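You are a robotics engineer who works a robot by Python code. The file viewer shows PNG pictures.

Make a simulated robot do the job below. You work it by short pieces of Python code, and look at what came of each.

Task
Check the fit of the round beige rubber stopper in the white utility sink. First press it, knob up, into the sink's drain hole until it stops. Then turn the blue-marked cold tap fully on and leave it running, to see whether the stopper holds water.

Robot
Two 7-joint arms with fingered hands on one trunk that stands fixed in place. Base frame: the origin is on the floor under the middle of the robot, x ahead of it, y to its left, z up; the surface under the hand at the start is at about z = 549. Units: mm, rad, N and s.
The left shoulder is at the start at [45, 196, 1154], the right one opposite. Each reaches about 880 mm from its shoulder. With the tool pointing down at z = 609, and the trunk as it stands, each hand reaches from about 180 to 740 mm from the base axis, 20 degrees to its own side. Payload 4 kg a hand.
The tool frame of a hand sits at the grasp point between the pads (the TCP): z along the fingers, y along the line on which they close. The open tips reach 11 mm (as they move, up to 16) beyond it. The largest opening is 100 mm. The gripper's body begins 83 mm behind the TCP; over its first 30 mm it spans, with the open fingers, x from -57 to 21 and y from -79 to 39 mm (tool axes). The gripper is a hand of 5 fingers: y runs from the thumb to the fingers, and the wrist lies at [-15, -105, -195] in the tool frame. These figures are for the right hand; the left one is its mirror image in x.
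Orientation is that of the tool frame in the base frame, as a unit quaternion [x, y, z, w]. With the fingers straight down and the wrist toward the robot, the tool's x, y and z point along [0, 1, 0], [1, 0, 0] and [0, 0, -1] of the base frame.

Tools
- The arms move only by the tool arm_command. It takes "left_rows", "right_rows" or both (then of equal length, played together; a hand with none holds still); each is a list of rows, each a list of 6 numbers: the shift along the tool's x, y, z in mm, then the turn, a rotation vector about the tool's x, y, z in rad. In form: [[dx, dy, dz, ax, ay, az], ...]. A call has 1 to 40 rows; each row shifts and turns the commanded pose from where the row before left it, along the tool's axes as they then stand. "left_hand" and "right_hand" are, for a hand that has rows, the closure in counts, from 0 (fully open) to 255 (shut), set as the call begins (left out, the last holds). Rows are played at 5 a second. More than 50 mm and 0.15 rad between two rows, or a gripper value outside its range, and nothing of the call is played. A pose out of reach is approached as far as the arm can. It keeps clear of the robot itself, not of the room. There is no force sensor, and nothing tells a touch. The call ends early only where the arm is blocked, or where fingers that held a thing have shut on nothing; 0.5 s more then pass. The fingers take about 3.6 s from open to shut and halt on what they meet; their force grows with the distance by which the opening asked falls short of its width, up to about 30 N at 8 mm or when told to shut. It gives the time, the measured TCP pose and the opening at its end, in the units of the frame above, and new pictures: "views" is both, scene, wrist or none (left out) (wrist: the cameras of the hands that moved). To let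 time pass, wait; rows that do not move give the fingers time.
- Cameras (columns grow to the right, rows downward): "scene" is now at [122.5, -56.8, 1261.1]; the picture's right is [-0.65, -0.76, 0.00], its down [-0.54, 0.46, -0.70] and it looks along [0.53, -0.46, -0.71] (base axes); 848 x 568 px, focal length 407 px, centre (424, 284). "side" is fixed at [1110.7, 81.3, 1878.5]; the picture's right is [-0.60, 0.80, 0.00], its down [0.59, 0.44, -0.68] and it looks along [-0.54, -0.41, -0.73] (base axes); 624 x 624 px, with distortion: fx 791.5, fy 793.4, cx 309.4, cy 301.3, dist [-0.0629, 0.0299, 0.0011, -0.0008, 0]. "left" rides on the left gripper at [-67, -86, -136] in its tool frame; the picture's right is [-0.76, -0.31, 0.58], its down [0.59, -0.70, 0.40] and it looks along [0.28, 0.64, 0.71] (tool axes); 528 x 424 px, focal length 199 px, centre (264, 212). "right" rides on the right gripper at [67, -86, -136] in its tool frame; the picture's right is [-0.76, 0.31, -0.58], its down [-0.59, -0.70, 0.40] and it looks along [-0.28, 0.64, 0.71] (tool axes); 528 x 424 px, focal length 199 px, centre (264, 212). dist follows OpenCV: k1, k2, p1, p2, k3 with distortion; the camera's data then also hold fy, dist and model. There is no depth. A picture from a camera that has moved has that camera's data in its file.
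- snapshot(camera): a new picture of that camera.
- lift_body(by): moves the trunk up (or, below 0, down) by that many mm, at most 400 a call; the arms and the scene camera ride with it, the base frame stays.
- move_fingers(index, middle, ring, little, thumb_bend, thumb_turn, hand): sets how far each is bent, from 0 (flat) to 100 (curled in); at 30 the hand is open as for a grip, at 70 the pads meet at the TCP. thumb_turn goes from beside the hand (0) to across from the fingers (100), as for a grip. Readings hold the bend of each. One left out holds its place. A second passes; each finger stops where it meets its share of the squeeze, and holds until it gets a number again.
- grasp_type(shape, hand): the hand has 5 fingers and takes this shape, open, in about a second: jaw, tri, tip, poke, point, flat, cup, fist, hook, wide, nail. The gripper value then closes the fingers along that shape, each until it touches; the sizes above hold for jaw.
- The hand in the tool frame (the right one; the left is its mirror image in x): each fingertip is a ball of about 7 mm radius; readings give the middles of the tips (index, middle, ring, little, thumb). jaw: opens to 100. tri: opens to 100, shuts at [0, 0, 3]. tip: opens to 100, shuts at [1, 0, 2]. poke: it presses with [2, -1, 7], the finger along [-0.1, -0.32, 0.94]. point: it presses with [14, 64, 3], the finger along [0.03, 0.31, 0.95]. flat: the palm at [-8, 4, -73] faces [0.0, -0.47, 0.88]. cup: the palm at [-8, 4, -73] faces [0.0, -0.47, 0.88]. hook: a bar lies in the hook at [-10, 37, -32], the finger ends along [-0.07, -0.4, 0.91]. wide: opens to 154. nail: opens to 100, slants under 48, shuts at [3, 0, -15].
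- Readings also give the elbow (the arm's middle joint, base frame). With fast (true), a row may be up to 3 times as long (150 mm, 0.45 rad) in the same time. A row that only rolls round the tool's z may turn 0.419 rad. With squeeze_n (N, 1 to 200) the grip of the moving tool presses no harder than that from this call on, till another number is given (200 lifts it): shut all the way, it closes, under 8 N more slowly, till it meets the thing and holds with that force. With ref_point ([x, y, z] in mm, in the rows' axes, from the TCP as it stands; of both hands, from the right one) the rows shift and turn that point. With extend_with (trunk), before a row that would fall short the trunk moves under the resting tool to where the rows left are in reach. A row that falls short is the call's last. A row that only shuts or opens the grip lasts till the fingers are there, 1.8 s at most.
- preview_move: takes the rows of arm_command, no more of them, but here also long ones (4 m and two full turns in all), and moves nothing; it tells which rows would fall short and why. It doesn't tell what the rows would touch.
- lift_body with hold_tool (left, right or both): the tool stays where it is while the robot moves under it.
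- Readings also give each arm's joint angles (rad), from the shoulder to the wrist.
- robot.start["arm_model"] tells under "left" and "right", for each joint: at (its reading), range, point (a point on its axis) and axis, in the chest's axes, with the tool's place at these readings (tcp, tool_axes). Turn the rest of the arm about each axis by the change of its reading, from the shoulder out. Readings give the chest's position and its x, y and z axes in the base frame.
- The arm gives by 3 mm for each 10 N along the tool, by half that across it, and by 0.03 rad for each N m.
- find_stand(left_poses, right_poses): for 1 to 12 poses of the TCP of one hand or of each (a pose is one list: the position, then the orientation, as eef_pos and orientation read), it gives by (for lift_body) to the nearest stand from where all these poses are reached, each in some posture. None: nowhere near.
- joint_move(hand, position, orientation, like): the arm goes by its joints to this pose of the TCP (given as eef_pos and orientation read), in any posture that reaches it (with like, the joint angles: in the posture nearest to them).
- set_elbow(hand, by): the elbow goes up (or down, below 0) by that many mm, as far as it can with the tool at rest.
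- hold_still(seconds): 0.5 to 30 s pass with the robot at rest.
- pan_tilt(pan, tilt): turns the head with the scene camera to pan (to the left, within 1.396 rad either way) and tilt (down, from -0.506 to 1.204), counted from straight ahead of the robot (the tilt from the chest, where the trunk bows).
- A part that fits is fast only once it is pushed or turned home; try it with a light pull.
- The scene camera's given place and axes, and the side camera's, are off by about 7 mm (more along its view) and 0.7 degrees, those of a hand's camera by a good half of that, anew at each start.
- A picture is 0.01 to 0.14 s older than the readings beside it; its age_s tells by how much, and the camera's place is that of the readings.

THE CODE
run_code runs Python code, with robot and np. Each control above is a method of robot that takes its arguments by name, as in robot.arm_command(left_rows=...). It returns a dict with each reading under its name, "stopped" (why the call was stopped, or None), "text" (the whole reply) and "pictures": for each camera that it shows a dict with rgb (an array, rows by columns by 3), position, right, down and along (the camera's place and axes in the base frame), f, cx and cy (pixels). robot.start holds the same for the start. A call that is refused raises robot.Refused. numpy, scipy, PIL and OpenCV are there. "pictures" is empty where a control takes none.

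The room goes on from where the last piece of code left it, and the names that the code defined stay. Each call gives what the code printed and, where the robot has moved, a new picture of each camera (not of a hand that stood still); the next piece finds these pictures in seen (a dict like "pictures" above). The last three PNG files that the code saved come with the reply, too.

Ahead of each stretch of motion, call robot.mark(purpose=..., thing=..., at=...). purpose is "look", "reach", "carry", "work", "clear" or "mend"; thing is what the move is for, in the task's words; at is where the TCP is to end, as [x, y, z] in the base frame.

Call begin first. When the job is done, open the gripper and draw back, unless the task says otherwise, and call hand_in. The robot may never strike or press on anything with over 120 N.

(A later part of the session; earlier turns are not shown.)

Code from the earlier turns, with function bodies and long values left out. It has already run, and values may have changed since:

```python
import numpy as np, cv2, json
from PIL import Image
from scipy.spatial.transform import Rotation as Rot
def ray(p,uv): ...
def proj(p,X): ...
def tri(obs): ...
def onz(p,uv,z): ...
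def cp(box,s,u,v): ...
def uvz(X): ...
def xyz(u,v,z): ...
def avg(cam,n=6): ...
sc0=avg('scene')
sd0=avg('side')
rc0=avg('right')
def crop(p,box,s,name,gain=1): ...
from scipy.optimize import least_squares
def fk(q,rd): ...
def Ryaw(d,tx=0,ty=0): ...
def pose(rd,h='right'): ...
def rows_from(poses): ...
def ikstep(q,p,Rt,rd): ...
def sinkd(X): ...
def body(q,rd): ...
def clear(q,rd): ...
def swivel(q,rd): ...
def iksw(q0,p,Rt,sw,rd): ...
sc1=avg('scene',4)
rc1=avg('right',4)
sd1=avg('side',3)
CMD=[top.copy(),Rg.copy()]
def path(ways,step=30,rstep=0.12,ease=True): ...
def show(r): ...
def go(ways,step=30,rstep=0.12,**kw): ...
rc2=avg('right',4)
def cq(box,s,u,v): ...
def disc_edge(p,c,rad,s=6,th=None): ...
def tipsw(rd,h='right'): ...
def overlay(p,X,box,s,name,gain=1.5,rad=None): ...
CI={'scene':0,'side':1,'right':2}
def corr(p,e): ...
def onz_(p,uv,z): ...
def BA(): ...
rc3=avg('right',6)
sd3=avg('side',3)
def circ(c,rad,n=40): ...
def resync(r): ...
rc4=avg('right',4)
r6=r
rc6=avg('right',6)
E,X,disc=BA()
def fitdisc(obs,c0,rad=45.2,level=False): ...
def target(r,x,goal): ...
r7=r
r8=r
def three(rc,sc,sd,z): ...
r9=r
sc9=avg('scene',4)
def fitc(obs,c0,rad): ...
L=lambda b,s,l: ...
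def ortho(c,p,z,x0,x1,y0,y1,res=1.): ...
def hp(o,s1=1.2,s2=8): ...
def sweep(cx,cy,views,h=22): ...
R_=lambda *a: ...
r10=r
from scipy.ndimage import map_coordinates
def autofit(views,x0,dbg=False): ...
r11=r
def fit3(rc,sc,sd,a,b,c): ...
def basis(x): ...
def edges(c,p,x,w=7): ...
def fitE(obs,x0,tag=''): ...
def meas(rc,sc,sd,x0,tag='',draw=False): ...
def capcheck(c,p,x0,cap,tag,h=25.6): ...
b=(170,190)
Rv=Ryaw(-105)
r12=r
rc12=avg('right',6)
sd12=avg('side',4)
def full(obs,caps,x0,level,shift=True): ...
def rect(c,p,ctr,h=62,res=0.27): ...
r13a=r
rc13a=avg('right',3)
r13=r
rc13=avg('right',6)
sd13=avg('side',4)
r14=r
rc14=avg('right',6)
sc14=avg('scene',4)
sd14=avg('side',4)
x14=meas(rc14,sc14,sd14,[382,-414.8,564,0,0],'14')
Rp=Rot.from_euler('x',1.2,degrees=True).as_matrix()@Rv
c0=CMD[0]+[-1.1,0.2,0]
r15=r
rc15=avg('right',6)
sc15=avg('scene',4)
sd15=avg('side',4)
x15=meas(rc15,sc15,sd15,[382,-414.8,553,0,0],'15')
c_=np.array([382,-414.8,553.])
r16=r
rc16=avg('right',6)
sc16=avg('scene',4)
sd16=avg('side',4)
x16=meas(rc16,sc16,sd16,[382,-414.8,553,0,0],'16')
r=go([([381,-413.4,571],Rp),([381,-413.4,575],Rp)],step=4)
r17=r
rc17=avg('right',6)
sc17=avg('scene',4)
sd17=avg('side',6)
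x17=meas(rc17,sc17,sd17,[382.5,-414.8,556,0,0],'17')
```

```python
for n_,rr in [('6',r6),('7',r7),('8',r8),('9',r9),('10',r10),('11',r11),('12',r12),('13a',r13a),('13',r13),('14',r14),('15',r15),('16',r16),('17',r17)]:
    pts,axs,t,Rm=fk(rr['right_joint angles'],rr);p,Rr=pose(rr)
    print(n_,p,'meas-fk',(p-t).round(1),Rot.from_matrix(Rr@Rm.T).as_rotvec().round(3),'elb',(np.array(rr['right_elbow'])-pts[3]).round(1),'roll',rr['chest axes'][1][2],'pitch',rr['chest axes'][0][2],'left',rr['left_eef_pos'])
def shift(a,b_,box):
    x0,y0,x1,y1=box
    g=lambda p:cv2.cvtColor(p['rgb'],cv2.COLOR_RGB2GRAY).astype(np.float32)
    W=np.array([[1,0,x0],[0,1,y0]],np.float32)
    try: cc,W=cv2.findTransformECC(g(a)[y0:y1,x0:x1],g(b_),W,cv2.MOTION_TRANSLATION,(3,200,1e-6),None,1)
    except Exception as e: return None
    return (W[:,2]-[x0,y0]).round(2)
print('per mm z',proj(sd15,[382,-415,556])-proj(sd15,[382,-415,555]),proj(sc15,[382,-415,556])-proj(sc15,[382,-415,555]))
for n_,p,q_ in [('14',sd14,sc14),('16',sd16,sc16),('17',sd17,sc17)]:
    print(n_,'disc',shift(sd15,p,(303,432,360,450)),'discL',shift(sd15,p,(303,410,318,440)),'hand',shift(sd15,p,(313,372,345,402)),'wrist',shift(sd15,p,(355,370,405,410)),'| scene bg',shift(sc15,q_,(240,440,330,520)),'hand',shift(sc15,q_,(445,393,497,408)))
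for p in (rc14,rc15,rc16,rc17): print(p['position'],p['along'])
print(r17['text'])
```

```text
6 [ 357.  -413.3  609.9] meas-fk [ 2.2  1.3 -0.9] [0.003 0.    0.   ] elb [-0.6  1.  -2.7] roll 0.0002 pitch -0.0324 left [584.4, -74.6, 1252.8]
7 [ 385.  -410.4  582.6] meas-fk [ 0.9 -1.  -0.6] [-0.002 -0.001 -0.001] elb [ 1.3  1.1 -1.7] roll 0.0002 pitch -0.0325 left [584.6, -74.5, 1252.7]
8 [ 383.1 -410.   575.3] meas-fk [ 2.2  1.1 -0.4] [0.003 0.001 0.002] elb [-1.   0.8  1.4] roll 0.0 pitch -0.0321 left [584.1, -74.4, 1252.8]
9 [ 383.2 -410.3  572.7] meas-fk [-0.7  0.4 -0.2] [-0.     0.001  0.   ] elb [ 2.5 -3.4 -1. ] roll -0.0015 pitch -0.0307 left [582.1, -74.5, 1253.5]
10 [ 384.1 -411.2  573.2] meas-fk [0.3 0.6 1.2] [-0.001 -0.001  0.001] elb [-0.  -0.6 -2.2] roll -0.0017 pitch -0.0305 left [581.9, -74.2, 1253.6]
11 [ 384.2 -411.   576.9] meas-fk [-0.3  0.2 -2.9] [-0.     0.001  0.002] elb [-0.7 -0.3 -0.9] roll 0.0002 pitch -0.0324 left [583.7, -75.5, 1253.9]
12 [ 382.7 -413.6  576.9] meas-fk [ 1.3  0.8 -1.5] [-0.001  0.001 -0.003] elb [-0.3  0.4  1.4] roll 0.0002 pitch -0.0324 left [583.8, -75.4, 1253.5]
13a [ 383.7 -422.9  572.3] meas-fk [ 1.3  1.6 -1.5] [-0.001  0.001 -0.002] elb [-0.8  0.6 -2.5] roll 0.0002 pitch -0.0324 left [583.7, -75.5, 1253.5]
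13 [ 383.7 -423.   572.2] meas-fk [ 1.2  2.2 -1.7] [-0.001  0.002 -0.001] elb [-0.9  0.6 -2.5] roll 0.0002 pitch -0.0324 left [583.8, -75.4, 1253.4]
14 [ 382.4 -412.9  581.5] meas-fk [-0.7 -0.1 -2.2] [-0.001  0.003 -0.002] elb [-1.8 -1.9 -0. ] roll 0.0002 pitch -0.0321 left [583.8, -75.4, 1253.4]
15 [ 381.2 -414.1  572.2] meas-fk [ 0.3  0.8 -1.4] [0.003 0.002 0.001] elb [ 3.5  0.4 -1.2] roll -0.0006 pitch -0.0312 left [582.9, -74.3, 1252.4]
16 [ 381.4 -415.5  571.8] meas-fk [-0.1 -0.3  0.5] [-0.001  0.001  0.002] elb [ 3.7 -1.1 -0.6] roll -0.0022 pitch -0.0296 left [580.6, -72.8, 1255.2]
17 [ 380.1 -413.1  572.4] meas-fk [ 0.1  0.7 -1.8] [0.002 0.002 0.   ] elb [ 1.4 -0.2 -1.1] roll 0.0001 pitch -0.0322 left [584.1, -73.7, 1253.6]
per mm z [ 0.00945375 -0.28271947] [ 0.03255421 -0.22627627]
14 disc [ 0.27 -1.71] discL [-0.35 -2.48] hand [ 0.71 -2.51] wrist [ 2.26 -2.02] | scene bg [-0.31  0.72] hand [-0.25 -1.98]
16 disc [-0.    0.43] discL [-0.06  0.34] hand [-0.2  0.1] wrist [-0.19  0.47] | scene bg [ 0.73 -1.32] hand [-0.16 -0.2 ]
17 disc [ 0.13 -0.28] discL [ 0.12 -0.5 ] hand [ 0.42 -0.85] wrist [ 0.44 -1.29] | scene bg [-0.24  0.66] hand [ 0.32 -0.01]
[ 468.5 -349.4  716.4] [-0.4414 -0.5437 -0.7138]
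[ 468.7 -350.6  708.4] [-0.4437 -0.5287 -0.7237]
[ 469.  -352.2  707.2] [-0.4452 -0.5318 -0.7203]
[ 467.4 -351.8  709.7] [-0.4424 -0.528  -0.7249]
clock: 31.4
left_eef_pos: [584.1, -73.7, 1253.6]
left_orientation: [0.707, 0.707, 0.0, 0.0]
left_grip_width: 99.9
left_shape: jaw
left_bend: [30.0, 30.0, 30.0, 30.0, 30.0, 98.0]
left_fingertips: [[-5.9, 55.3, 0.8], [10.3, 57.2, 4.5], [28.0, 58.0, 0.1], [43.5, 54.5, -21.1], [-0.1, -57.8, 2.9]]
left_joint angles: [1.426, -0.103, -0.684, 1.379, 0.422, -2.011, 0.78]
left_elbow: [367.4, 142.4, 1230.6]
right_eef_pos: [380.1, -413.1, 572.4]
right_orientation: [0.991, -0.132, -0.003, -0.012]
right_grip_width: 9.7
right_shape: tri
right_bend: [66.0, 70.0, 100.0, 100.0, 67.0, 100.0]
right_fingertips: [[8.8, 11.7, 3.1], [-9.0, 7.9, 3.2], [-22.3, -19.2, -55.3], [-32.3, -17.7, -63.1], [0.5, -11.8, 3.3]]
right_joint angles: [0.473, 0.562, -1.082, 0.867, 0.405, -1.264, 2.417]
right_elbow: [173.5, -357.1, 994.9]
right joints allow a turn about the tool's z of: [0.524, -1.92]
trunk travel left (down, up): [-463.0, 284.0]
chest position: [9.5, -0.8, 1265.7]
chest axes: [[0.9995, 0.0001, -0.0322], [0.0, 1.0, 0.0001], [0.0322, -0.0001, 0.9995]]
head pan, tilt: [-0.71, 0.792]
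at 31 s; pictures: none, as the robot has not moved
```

```python
r=go([(CMD[0]+[0,0,3],Rp)],step=1.5)
r18=r;rc18=avg('right',6);sc18=avg('scene',4);sd18=avg('side',6)
x18=meas(rc18,sc18,sd18,[382.5,-414.8,557,0,0],'18')
print(r['chest axes'])
for n_,p,q_ in [('17',sd17,sc17),('18',sd18,sc18)]:
    print(n_,'disc',shift(sd15,p,(303,432,360,450)),'discL',shift(sd15,p,(303,410,318,440)),'hand',shift(sd15,p,(313,372,345,402)),'wrist',shift(sd15,p,(355,370,405,410)),'| scene bg',shift(sc15,q_,(240,440,330,520)))
Image.fromarray(np.hstack([rect('right',rc18,c_),rect('scene',sc18,c_),rect('side',sd18,c_)])).save('a.png');crop(rc18,(170,190,310,320),8,'b.png',2)
```

```text
t 32.3 stop None pos [ 380.9 -412.1  577.5] uvz [560.7 -22.1 577.5] err [-0.1  1.3 -0.5] [ 0.004  0.003 -0.003] w 10.0
 bend [66.0, 70.0, 100.0, 100.0, 67.0, 100.0] [[8.8, 11.7, 3.1], [-8.8, 7.5, 3.4], [-22.3, -19.2, -55.3], [-32.3, -17.7, -63.1], [0.5, -11.8, 3.3]]
 q [0.469, 0.574, -1.08, 0.894, 0.407, -1.279, 2.421] sw 80 elbow [ 376.5 -133.6  996.1] chest [9.5, -0.9, 1265.7]
  {'upper': (108, 271), 'elbow': (93, 256), 'fore': (101, 129), 'wrist': (106, 112), 'hand': (115, 46), 'cam': (98, 124)}
18 all [ 383.3 -413.7  559.8] [-2.8  1.6] [52, 18, 16] 0.23 | hand [ 383.3 -413.6  559.7] [-3.5  2. ] [52] 0.16 | fixed [ 384.  -414.   560.4] [-1.3  1.3] [18, 16] 0.16 | 
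[[0.9995, 0.0001, -0.0322], [0.0, 1.0, 0.0002], [0.0322, -0.0002, 0.9995]]
17 disc [ 0.13 -0.28] discL [ 0.12 -0.5 ] hand [ 0.42 -0.85] wrist [ 0.44 -1.29] | scene bg [-0.24  0.66]
18 disc [ 0.64 -1.11] discL [ 0.35 -1.55] hand [ 0.59 -1.84] wrist [ 0.78 -2.5 ] | scene bg [-0.27  0.68]
38 57
128 61
34 56
at 32 s; pictures: scene, right, side, a.png, b.png
```

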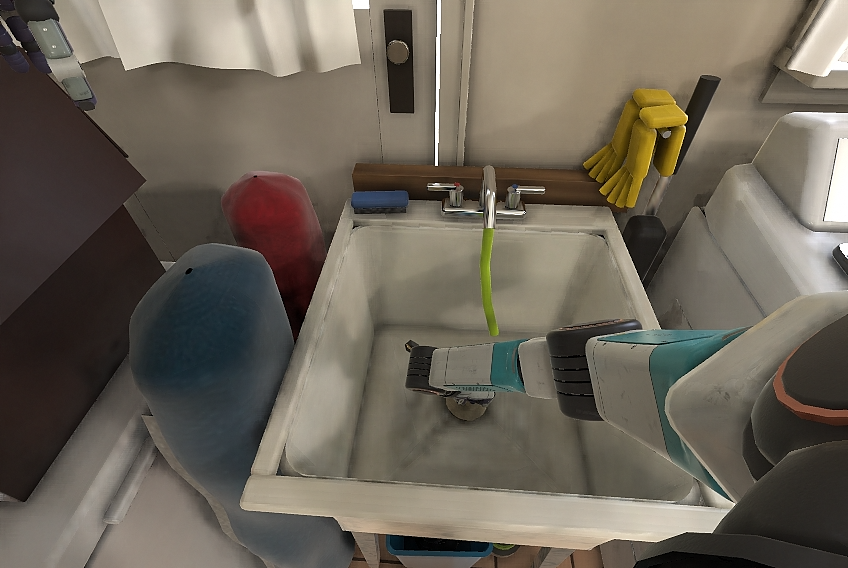

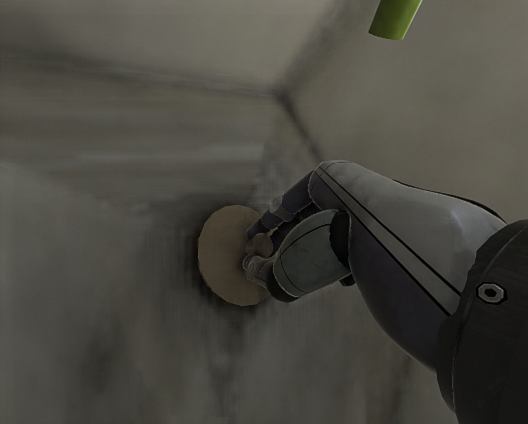

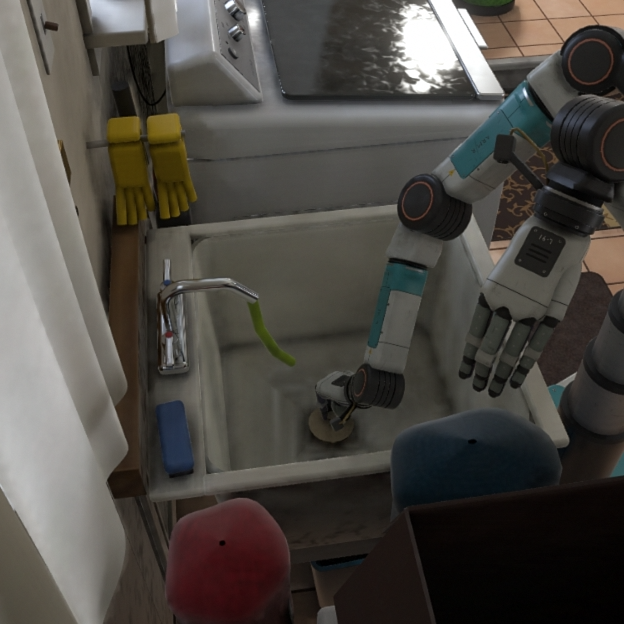

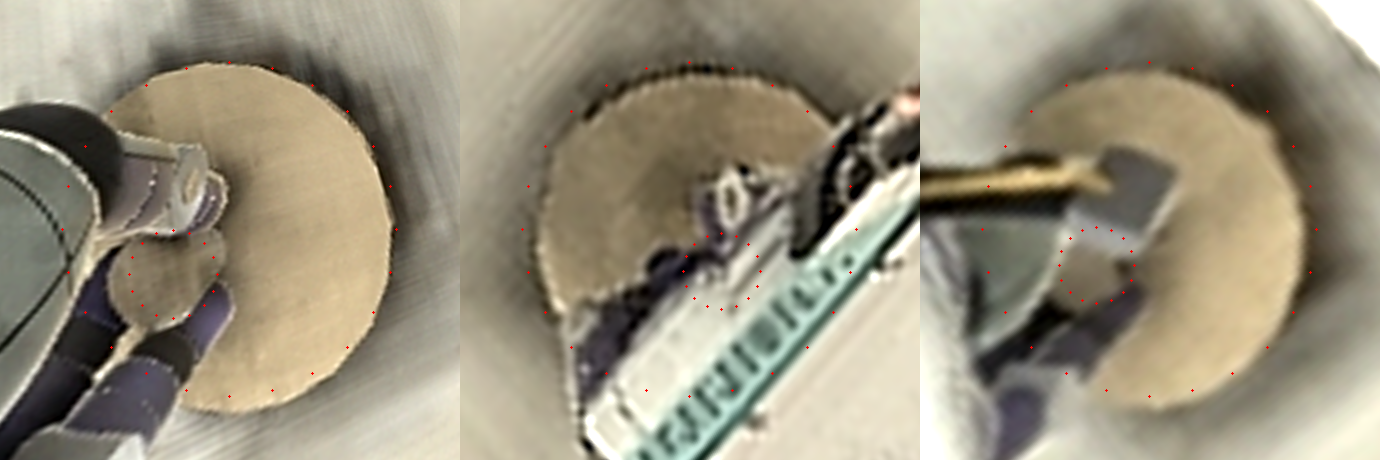

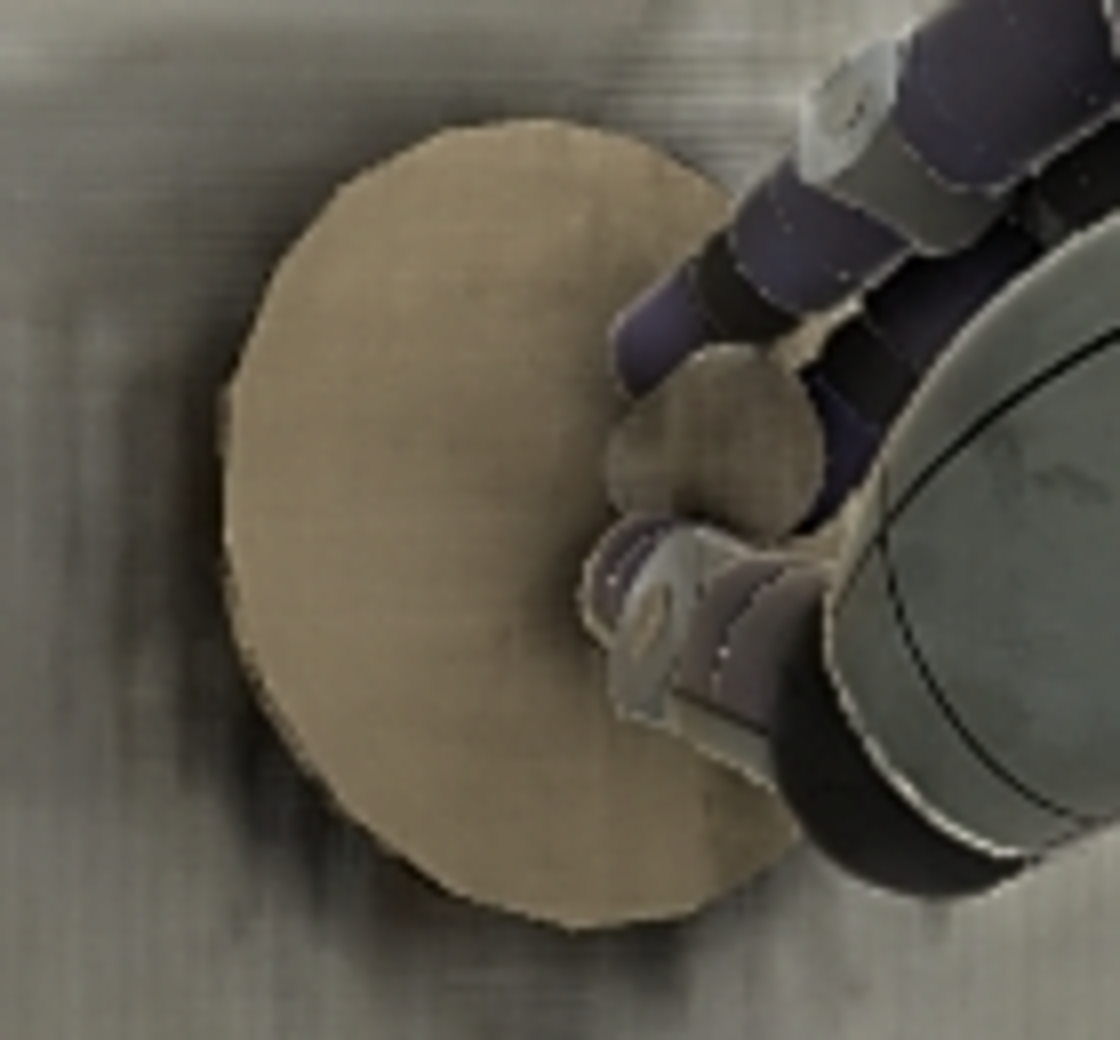

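```python
crop(rc13a,(190,195,300,315),10,'a.png',2.4)
crop(rc4,(190,195,300,315),10,'b.png',2.4)
ims=[np.array(crop(p,(295,395,365,455),6,'c.png',2.3)) for p in (sd12,sd13,sd14,sd15,sd16,sd18)]
Image.fromarray(np.vstack([np.hstack(ims[:3]),np.hstack(ims[3:])])).save('c.png')
o=[('right',rc13a,edges('right',rc13a,np.array([384,-426,554,0,0])))];fitE(o,np.array([384,-426,554,0,0.]),'13a');print()
print(shift(sd12,sd13,(298,415,325,448)))
print(rc12['position'],rc13a['position'],rc13['position'])
```

```text
Traceback (most recent call last):
  File "code42", line 6, in <module>
    o=[('right',rc13a,edges('right',rc13a,np.array([384,-426,554,0,0])))];fitE(o,np.array([384,-426,554,0,0.]),'13a');print()
                      ~~~~~^^^^^^^^^^^^^^^^^^^^^^^^^^^^^^^^^^^^^^^^^^^^
  File "code29", line 5, in edges
    n,a,b=basis(x);q=corr(p,E[CI[c]]);im=p['rgb'].astype(float);m=im[...,0]-0.5*im[...,1]-0.5*im[...,2];pts=[]
          ~~~~~^^^
  File "code29", line 3, in basis
    n=np.array([x[3],x[4],1]);n/=np.linalg.norm(n);a=np.cross([0,1,0],n);a/=np.linalg.norm(a);return n,a,np.cross(n,a)
                              ^^^^^^^^^^^^^^^^^^^^
numpy._core._exceptions._UFuncOutputCastingError: Cannot cast ufunc 'divide' output from dtype('float64') to dtype('int64') with casting rule 'same_kind'
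at 32 s; pictures: a.png, b.png, c.png
```

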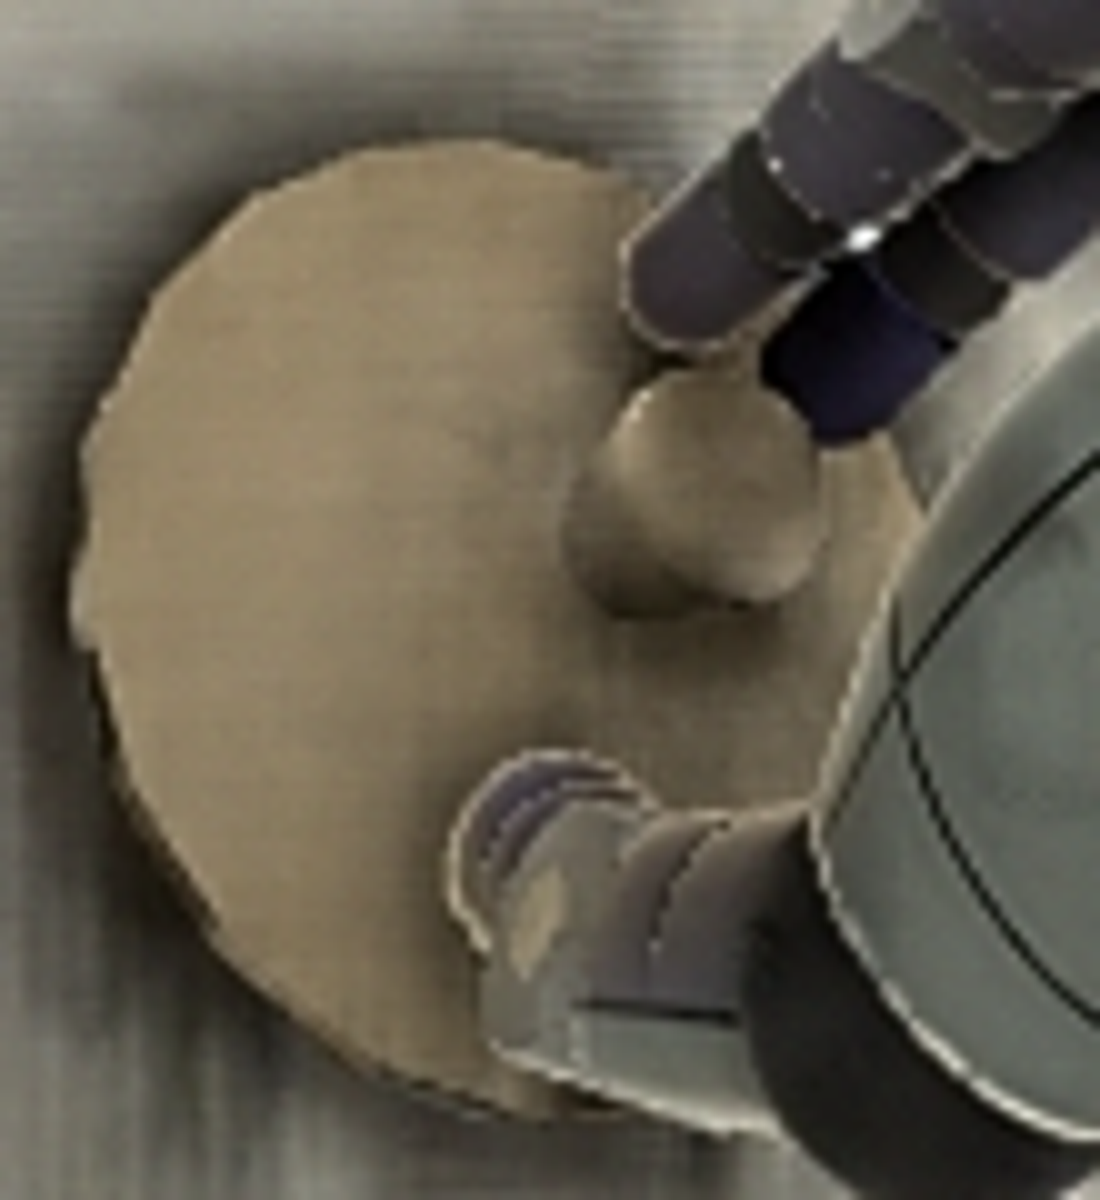

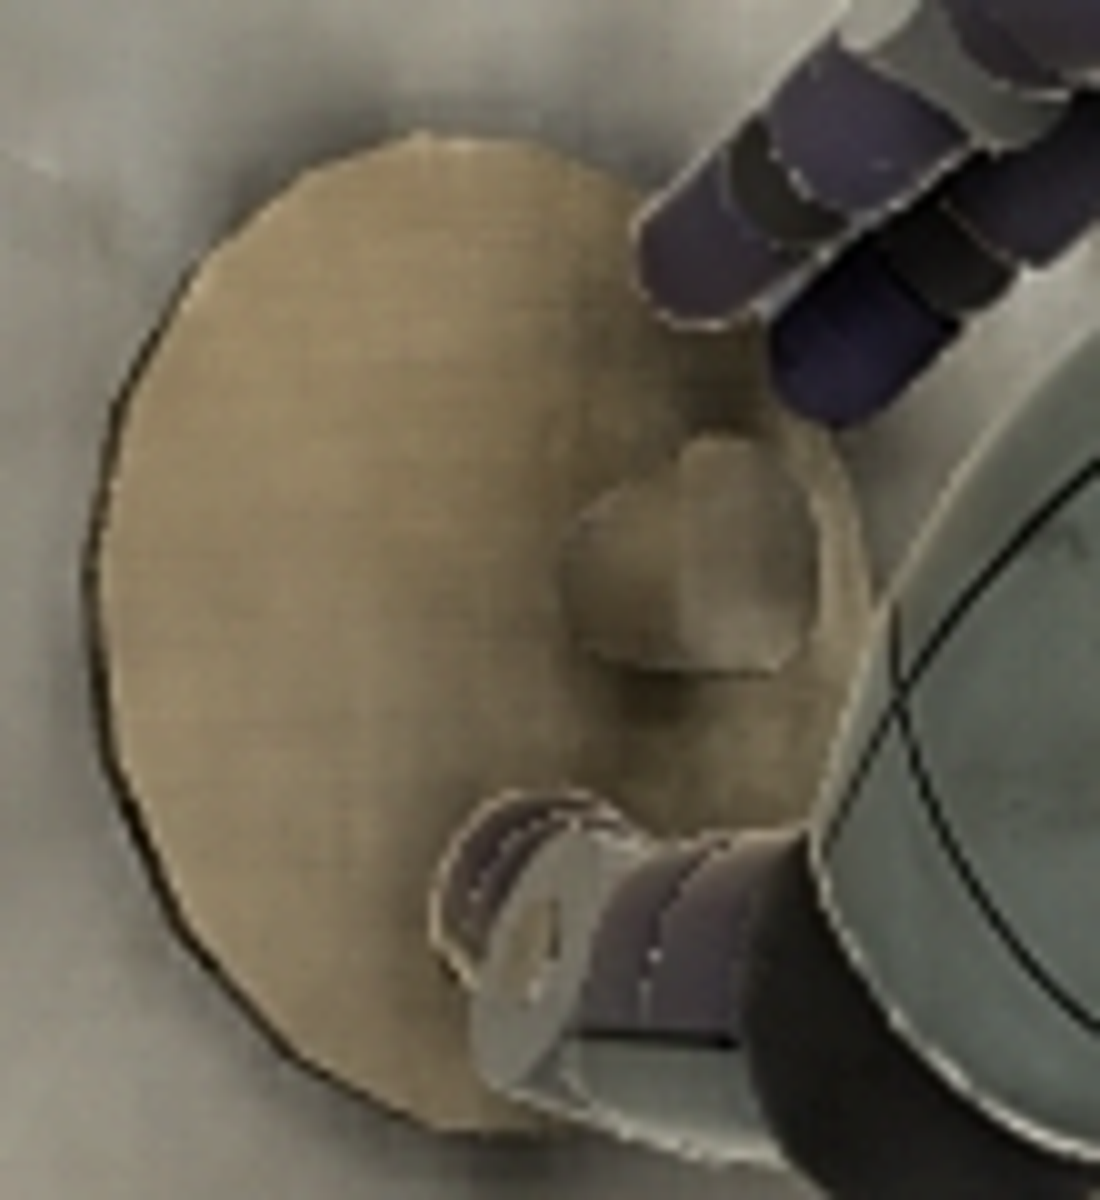

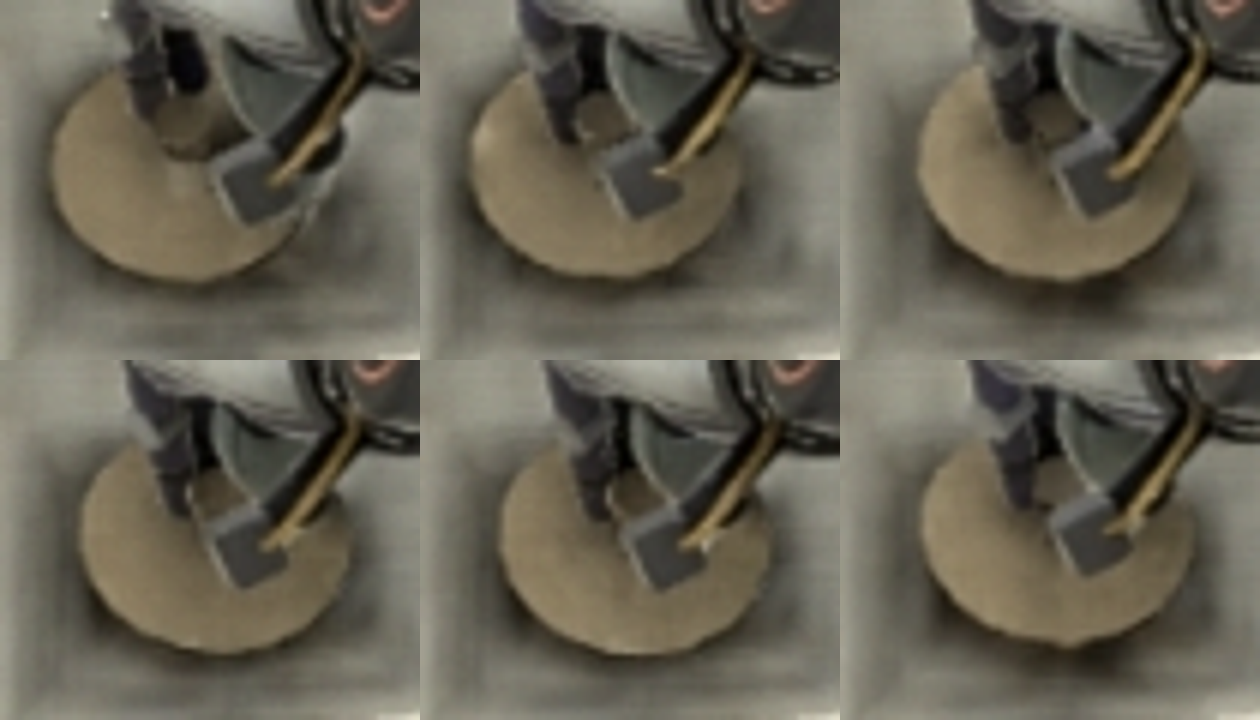

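```python
def cfit(P2,rad=None):
    f=lambda x:np.linalg.norm(P2-x[:2],axis=1)-(x[2] if rad is None else rad)
    s=least_squares(f,np.r_[382,-415,rad or 30],loss='cauchy',f_scale=0.6);return s.x.round(2),len(P2)
def ring(c,p,z,r0,sign,w=4):
    q=corr(p,E[CI[c]]);g=p['rgb'].astype(float).mean(2);pts=[]
    for th in np.linspace(0,2*np.pi,120,endpoint=False):
        rr=np.linspace(r0-w,r0+w,81);W=np.array([382,-414.8,z])+np.outer(rr,[np.cos(th),np.sin(th),0]);uv=proj(q,W)
        if uv.min()<1: continue
        v=sign*map_coordinates(g,[uv[:,1]-.5,uv[:,0]-.5],order=3);d=np.gradient(v);j=d.argmax()
        if v[-1]-v[0]>(45 if sign>0 else 8) and 8<j<72: pts.append(W[j,:2])
    return cfit(np.array(pts))
for n_,c,p in [('sd0','side',sd0),('sd1','side',sd1),('sd3','side',sd3),('sc0','scene',sc0),('sc1','scene',sc1),('rc0','right',rc0),('rc1','right',rc1),('rc2','right',rc2),('rc6','right',rc6)]:
    print(n_,ring(c,p,550.7,21.3,1),ring(c,p,550,34,-1))
# does the scene camera's reading follow its true motion?
for n_,p in [('9',sc9),('14',sc14),('15',sc15),('16',sc16),('18',sc18)]:
    o=[]
    for box,z in [((240,440,330,520),862),((340,185,420,235),870),((380,520,520,566),300),((360,300,400,345),549)]:
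        uv=((box[0]+box[2])/2,(box[1]+box[3])/2);W=onz_(corr(sc1,E[0]),uv,z);s=shift(sc1,p,box)
        o.append(None if s is None else (s-(proj(corr(p,E[0]),W)-uv)).round(2).tolist())
    print(n_,o)
for n_,a,x in [('init',(rc3,sc1,sd0),np.array([222.5,-405.6,551.8,0,0])),('14',(rc14,sc14,sd14),x14),('15',(rc15,sc15,sd15),x15),('16',(rc16,sc16,sd16),x16),('17',(rc17,sc17,sd17),x17),('18',(rc18,sc18,sd18),x18)]:
    o=[]
    for c,p in zip(('right','scene','side'),a):
        q=corr(p,E[CI[c]]);P2=np.array([onz_(q,u,x[2])[:2] for u in edges(c,p,x)])
        s=least_squares(lambda y:np.linalg.norm(P2-y,axis=1)-44.8,x[:2],loss='cauchy',f_scale=0.6);o.append(s.x.round(1).tolist())
    print(n_,x[2].round(1),o)
capcheck('right',rc14,x14,cq(b,8,737,445),'14');capcheck('right',rc18,x18,cq(b,8,738,438),'18');
```

```text
sd0 (array([ 382.95, -415.09,   20.95]), 89) (array([ 382.98, -414.9 ,   33.6 ]), 102)
sd1 (array([ 382.97, -415.12,   20.96]), 87) (array([ 382.88, -415.02,   33.57]), 109)
sd3 (array([ 382.96, -415.11,   20.95]), 85) (array([ 382.95, -415.06,   33.54]), 105)
sc0 (array([ 382.88, -415.18,   21.1 ]), 97) (array([ 382.58, -415.3 ,   33.78]), 103)
sc1 (array([ 383.23, -415.2 ,   21.17]), 98) (array([ 383.12, -415.41,   33.75]), 106)
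rc0 (array([ 382.39, -414.59,   20.81]), 89) (array([ 382.17, -415.  ,   33.42]), 120)
rc1 (array([ 381.22, -415.04,   20.98]), 96) (array([ 381.18, -415.  ,   33.57]), 92)
rc2 (array([ 382.46, -414.5 ,   21.06]), 68) (array([ 382.48, -414.41,   33.5 ]), 69)
rc6 (array([ 381.82, -414.43,   21.14]), 61) (array([ 381.77, -414.47,   33.72]), 80)
9 [[0.12, -0.13], [-0.01, 0.03], [0.26, -0.22], [-0.0, -0.24]]
14 [[-0.01, 0.07], [-0.06, 0.01], [-0.16, 0.03], [0.01, 0.08]]
15 [[0.15, -0.02], [0.03, 0.07], [0.35, -0.1], [0.07, 0.09]]
16 [[0.28, -0.1], [0.15, -0.01], [0.17, -0.31], [0.12, -0.06]]
18 [[0.08, 0.04], [-0.02, 0.0], [-0.1, 0.04], [0.05, 0.01]]
init 551.8 [[222.3, -406.0], [223.2, -405.7], [222.7, -405.4]]
14 564.1 [[383.2, -415.4], [384.2, -414.9], [382.6, -416.2]]
15 555.2 [[383.5, -413.9], [382.7, -414.0], [383.4, -415.3]]
16 555.1 [[383.8, -414.8], [384.3, -414.2], [384.2, -415.1]]
17 556.9 [[382.9, -415.4], [383.6, -414.2], [383.4, -415.1]]
18 559.8 [[383.4, -414.1], [383.8, -413.6], [383.0, -415.2]]
14 [ 382.3 -416.   563. ] [1.6 2.3] 0.22 [ 0.29 -0.08]
18 [ 383.2 -413.9  559.4] [-1.4  1.7] 0.26 [0.27 0.12]
at 32 s; pictures: none, as the robot has not moved
```

```python
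robot.mark(purpose='mend',thing='rubber stopper',at=[381,-414,576])
Rc=Rot.from_euler('xy',[1.0,2.2],degrees=True).as_matrix();Rp2=Rc@Rp
dv=np.array([2.5,-1.4,-17.2]);sh=np.array([382.3-383.3,-414.9+414.3,0])-(Rc@dv-dv);sh[2]=0
c0=CMD[0]+sh;print(c0)
r=go([(CMD[0]+sh*0.4+[0,0,12],Rp),(c0+[0,0,25],Rp2),(c0+[0,0,28],Rp2),(c0+[0,0,18],Rp2),(c0+[0,0,8],Rp2),(c0+[0,0,2],Rp2),(c0+[0,0,-2],Rp2)],step=15)
def gauge(p):
    # sag of the trunk, read from the background in the head camera (px); pressing gives negative values
    s=[shift(sc18,p,bx) for bx in [(20,20,200,250),(130,230,330,420),(240,440,330,520),(570,70,730,220)]]
    return [v.tolist() for v in s]
def look(tag,z):
    rc,sc,sd=avg('right',5),avg('scene',5),avg('side',5)
    x=meas(rc,sc,sd,[382.5,-414.8,z,0,0],tag)
    print('gauge',gauge(sc),r['chest axes'][1][2],r['chest axes'][0][2]);print('disc',shift(sd15,sd,(303,432,360,450)),'discL',shift(sd15,sd,(303,410,318,440)),'hand',shift(sd15,sd,(313,372,345,402)))
    c_=np.array([382.4,-414.9,z]);Image.fromarray(np.hstack([rect('right',rc,c_),rect('scene',sc,c_),rect('side',sd,c_)])).save('a.png');crop(rc,(170,190,310,320),8,'b.png',2)
    return rc,sc,sd,x
r19=r;rc19,sc19,sd19,x19=look('19',558.5)
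for n_,p in [(14,sc14),(15,sc15),(16,sc16),(17,sc17)]: print(n_,np.round(gauge(p),2).tolist())
```

```text
[ 380.66295041 -414.30039462  578.        ]
t 34.2 stop None pos [ 382.1 -414.5  576.6] uvz [563.3 -22.9 576.6] err [ 1.4 -0.2  0.6] [-0.001 -0.001 -0.004] w 7.8
 bend [66.0, 71.0, 100.0, 100.0, 67.0, 100.0] [[8.8, 11.7, 3.1], [-9.6, 6.9, 2.0], [-22.3, -19.2, -55.3], [-32.3, -17.7, -63.1], [0.5, -11.8, 3.3]]
 q [0.496, 0.565, -1.098, 0.85, 0.454, -1.274, 2.374] sw 81 elbow [ 377.  -128.2  999.5] chest [9.6, -0.9, 1265.3]
  {'upper': (111, 266), 'elbow': (96, 251), 'fore': (106, 124), 'wrist': (104, 106), 'hand': (114, 42), 'cam': (97, 123)}
19 all [ 381.8 -415.1  560.8] [ 3.8 -0.8] [51, 34, 17] 0.35 | hand [ 381.1 -415.   559.3] [0.1 1.3] [51] 0.22 | fixed [ 382.9 -415.8  560. ] [2.3 0.8] [34, 17] 0.13 | 
gauge [[-0.26, -0.3], [-0.08, -0.21], [-0.08, -0.09], [0.17, -0.21]] 0.0002 -0.0323
disc [-0.37 -1.23] discL [-0.21 -1.28] hand [-2.4 -1.4]
36 56
128 61
34 56
14 [[-0.01, 0.11], [-0.02, 0.01], [-0.06, 0.02], [-0.01, -0.01]]
15 [[0.64, 0.54], [0.28, -0.18], [0.31, -0.69], [-0.58, 0.35]]
16 [[1.39, 1.28], [0.78, -0.47], [1.0, -2.02], [-1.46, 0.79]]
17 [[-0.05, -0.13], [0.06, -0.0], [0.05, -0.04], [0.0, 0.03]]
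at 34 s; pictures: scene, side, a.png, b.png
```

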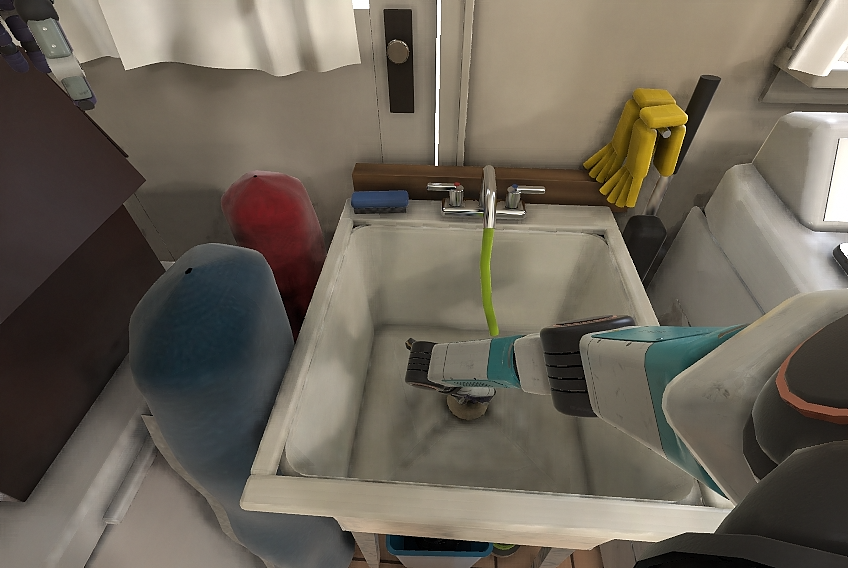

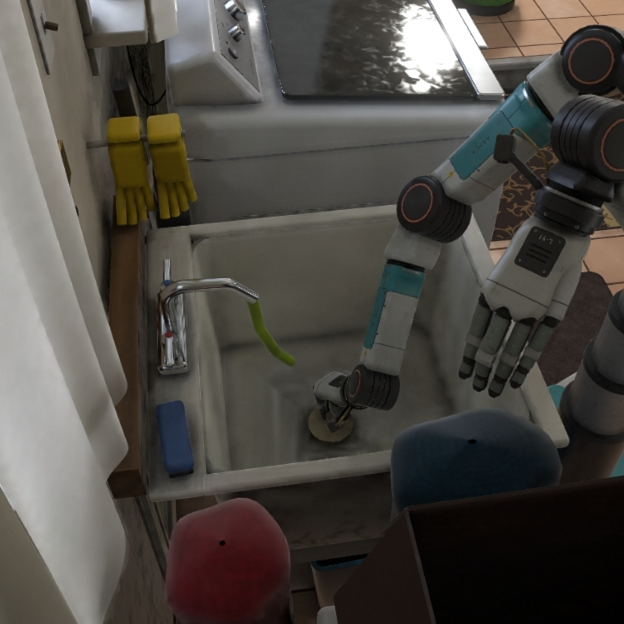

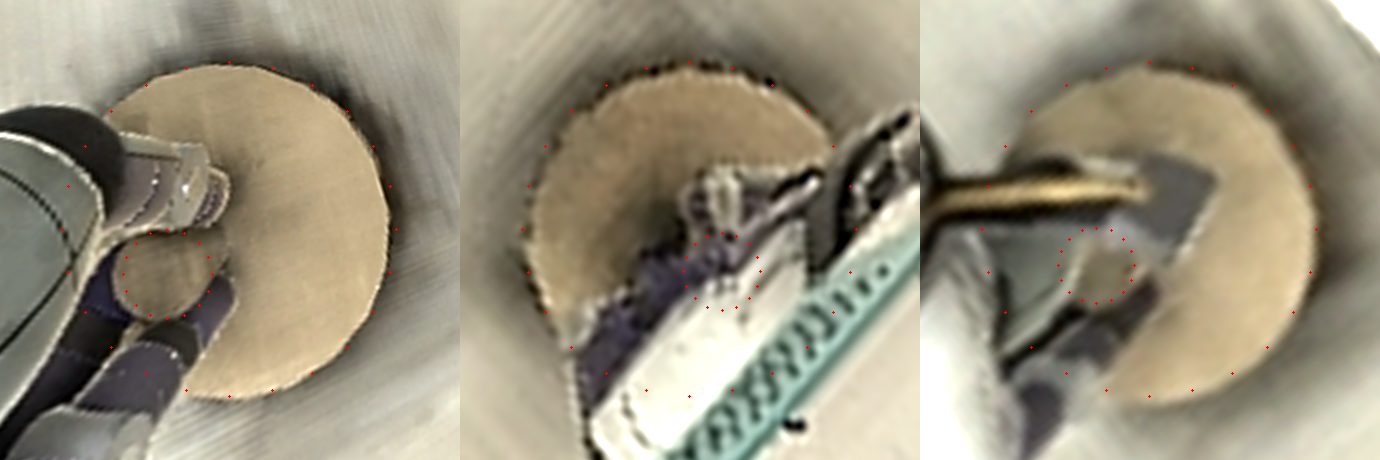

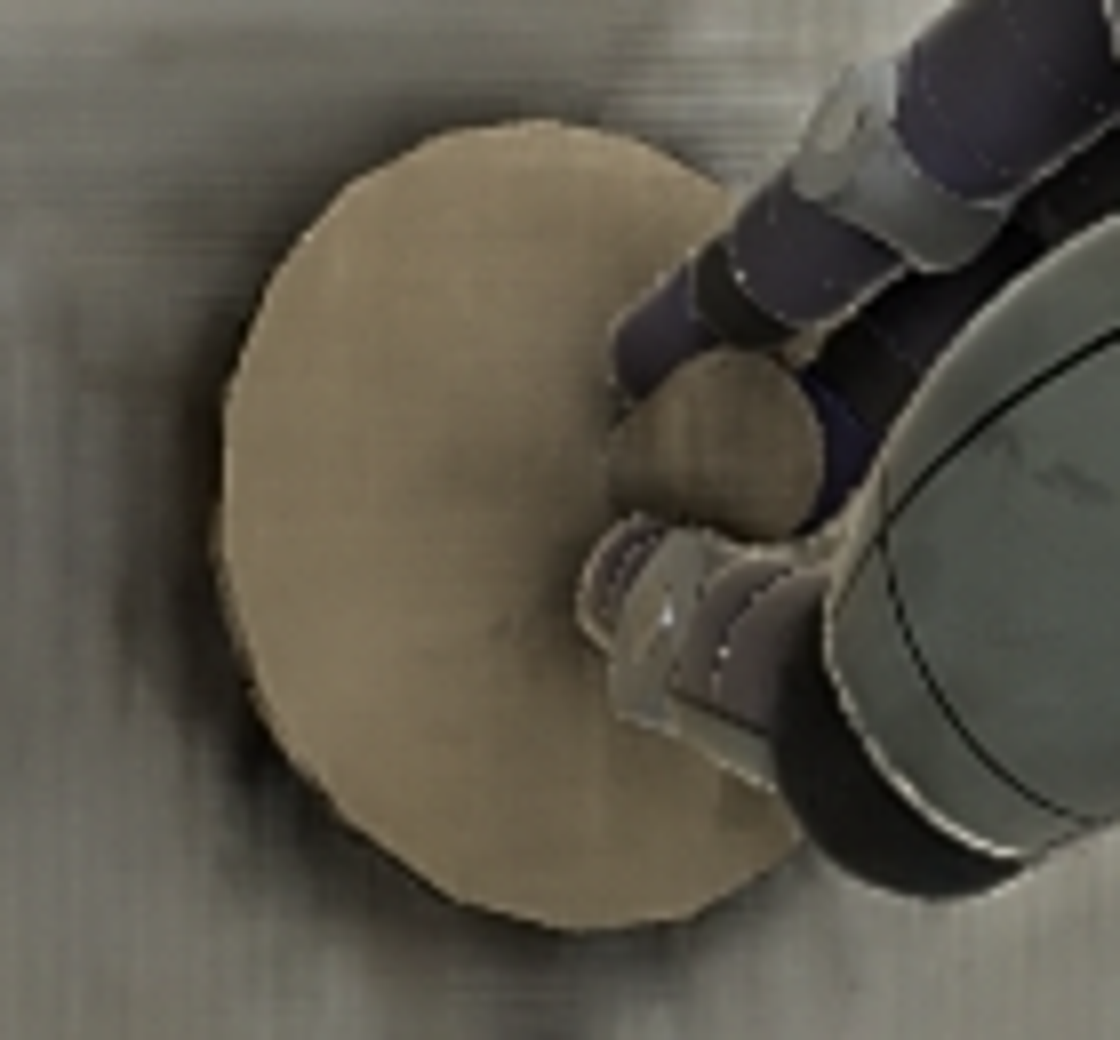

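```python
robot.mark(purpose='work',thing='rubber stopper',at=[381,-414,568])
c0=CMD[0].copy()
r=go([(c0+[0,0.3,-6],Rp2),(c0+[-0.3,1.3,-26],Rp2)],step=3)
r20=r;rc20,sc20,sd20,x20=look('20',554)
```

```text
t 37.1 stop stopped in row 10 (right hand): the arm was blocked; the commanded pose is now the measured one pos [ 386.7 -419.3  572.2] uvz [569.9 -23.1 572.2] err [ 6.3 -6.3 22.2] [-0.006  0.008 -0.006] w 10.9
 bend [66.0, 71.0, 100.0, 100.0, 67.0, 100.0] [[8.1, 12.0, 3.4], [-9.6, 6.9, 2.0], [-22.3, -19.2, -55.3], [-32.3, -17.7, -63.1], [-0.4, -11.3, 2.1]]
 q [0.513, 0.527, -1.084, 0.763, 0.443, -1.248, 2.339] sw 80 elbow [ 375.8 -111.9  996.3] chest [9.0, -0.3, 1265.2]
  {'upper': (107, 265), 'elbow': (92, 250), 'fore': (103, 120), 'wrist': (100, 102), 'hand': (111, 40), 'cam': (95, 123)}
clock: 37.1
left_eef_pos: [584.6, -74.7, 1253.3]
left_orientation: [0.707, 0.707, 0.0, 0.0]
left_grip_width: 99.9
left_shape: jaw
left_bend: [30.0, 30.0, 30.0, 30.0, 30.0, 98.0]
left_fingertips: [[-5.9, 55.3, 0.8], [10.3, 57.2, 4.5], [28.0, 58.0, 0.1], [43.5, 54.5, -21.1], [-0.1, -57.8, 2.9]]
left_joint angles: [1.424, -0.105, -0.686, 1.377, 0.422, -2.009, 0.78]
left_elbow: [367.8, 142.3, 1227.8]
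right_eef_pos: [386.7, -419.3, 572.2]
right_orientation: [0.991, -0.134, -0.025, -0.013]
right_grip_width: 10.9
right_shape: tri
right_bend: [66.0, 71.0, 100.0, 100.0, 67.0, 100.0]
right_fingertips: [[8.1, 12.0, 3.4], [-9.6, 6.9, 2.0], [-22.3, -19.2, -55.3], [-32.3, -17.7, -63.1], [-0.4, -11.3, 2.1]]
right_joint angles: [0.513, 0.527, -1.084, 0.763, 0.443, -1.248, 2.339]
right_elbow: [186.6, -344.9, 996.3]
right joints allow a turn about the tool's z of: [0.349, -2.618]
trunk travel left (down, up): [-463.0, 284.0]
chest position: [9.0, -0.3, 1265.2]
chest axes: [[0.9995, 0.0, -0.0318], [-0.0001, 1.0, -0.0004], [0.0318, 0.0004, 0.9995]]
head pan, tilt: [-0.71, 0.792]
stopped in row 10 (right hand): the arm was blocked; the commanded pose is now the measured one
Traceback (most recent call last):
  File "code44", line 13, in look
    x=meas(rc,sc,sd,[382.5,-414.8,z,0,0],tag)
  File "code29", line 29, in meas
    x=fitE(obs,x0,tag+' all');xh=fitE(obs[:1],x,'hand');xs=fitE(obs[1:],x,'fixed');print()
  File "code29", line 24, in fitE
    s=least_squares(f,x0,loss='cauchy',f_scale=0.35,x_scale=[1,1,1,.02,.02]);x=s.x
  File "code29", line 19, in f
    o,d=rs;W=o+d*(((x[:3]-o)@n)/(d@n))[:,None];res.append((np.linalg.norm(W-x[:3],axis=1)-45.0)*p['f']/np.linalg.norm(W-o,axis=1))
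                                 ~^~
ValueError: matmul: Input operand 1 has a mismatch in its core dimension 0, with gufunc signature (n?,k),(k,m?)->(n?,m?) (size 3 is different from 0)
at 37 s; pictures: scene, right, side
```

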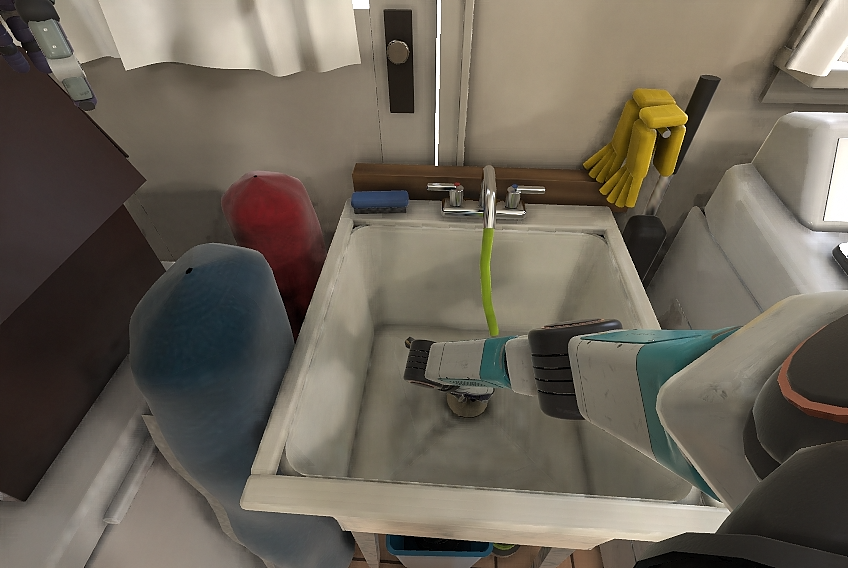

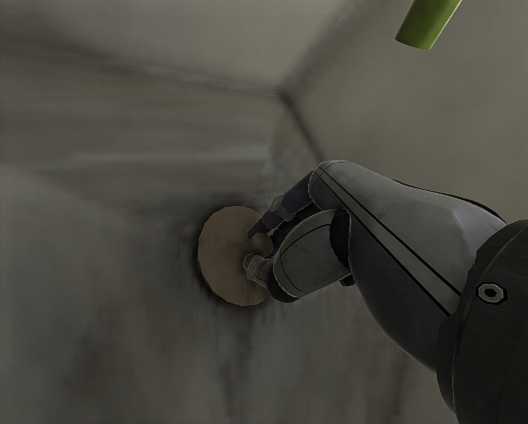

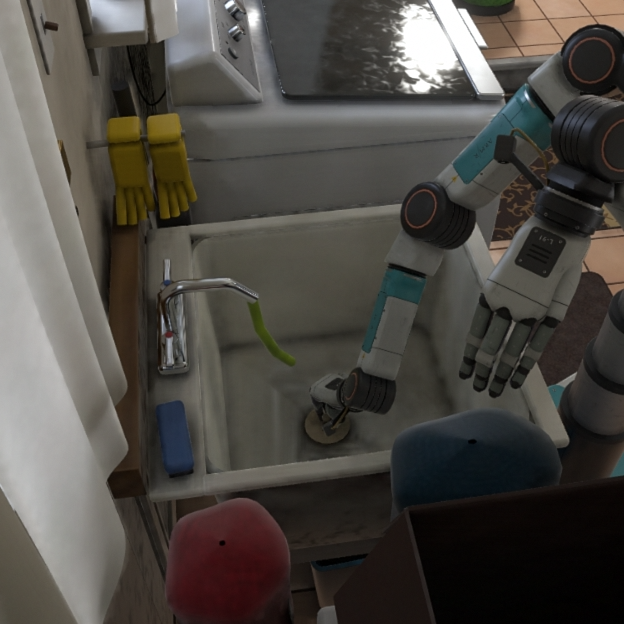

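```python
resync(r20)
def look(tag,c):
    rc,sc,sd=avg('right',5),avg('scene',5),avg('side',5)
    try: x=meas(rc,sc,sd,[*c,0,0],tag)
    except Exception as e: x=np.array([*c,0,0.]);print('fit failed')
    print('gauge',np.round(gauge(sc),2).tolist(),r['chest axes'][1][2],r['chest axes'][0][2])
    c_=np.array(c,float);Image.fromarray(np.hstack([rect('right',rc,c_),rect('scene',sc,c_),rect('side',sd,c_)])).save('a.png');crop(rc,(170,190,310,320),8,'b.png',2)
    return rc,sc,sd,x
rc20,sc20,sd20,x20=look('20',[387.5,-420,555])
```

```text
20 all [ 386.3 -419.3  556. ] [ 2.8 -2. ] [52, 34, 11] 0.26 | hand [ 385.9 -419.3  554.9] [ 0.9 -0.8] [52] 0.2 | fixed [ 387.6 -420.8  554.5] [1.9 0.2] [34, 11] 0.2 | 
gauge [[0.31, -0.09], [0.12, -0.31], [0.08, -0.44], [-0.1, -0.2]] -0.0004 -0.0318
36 55
128 61
35 56
at 37 s; pictures: a.png, b.png
```

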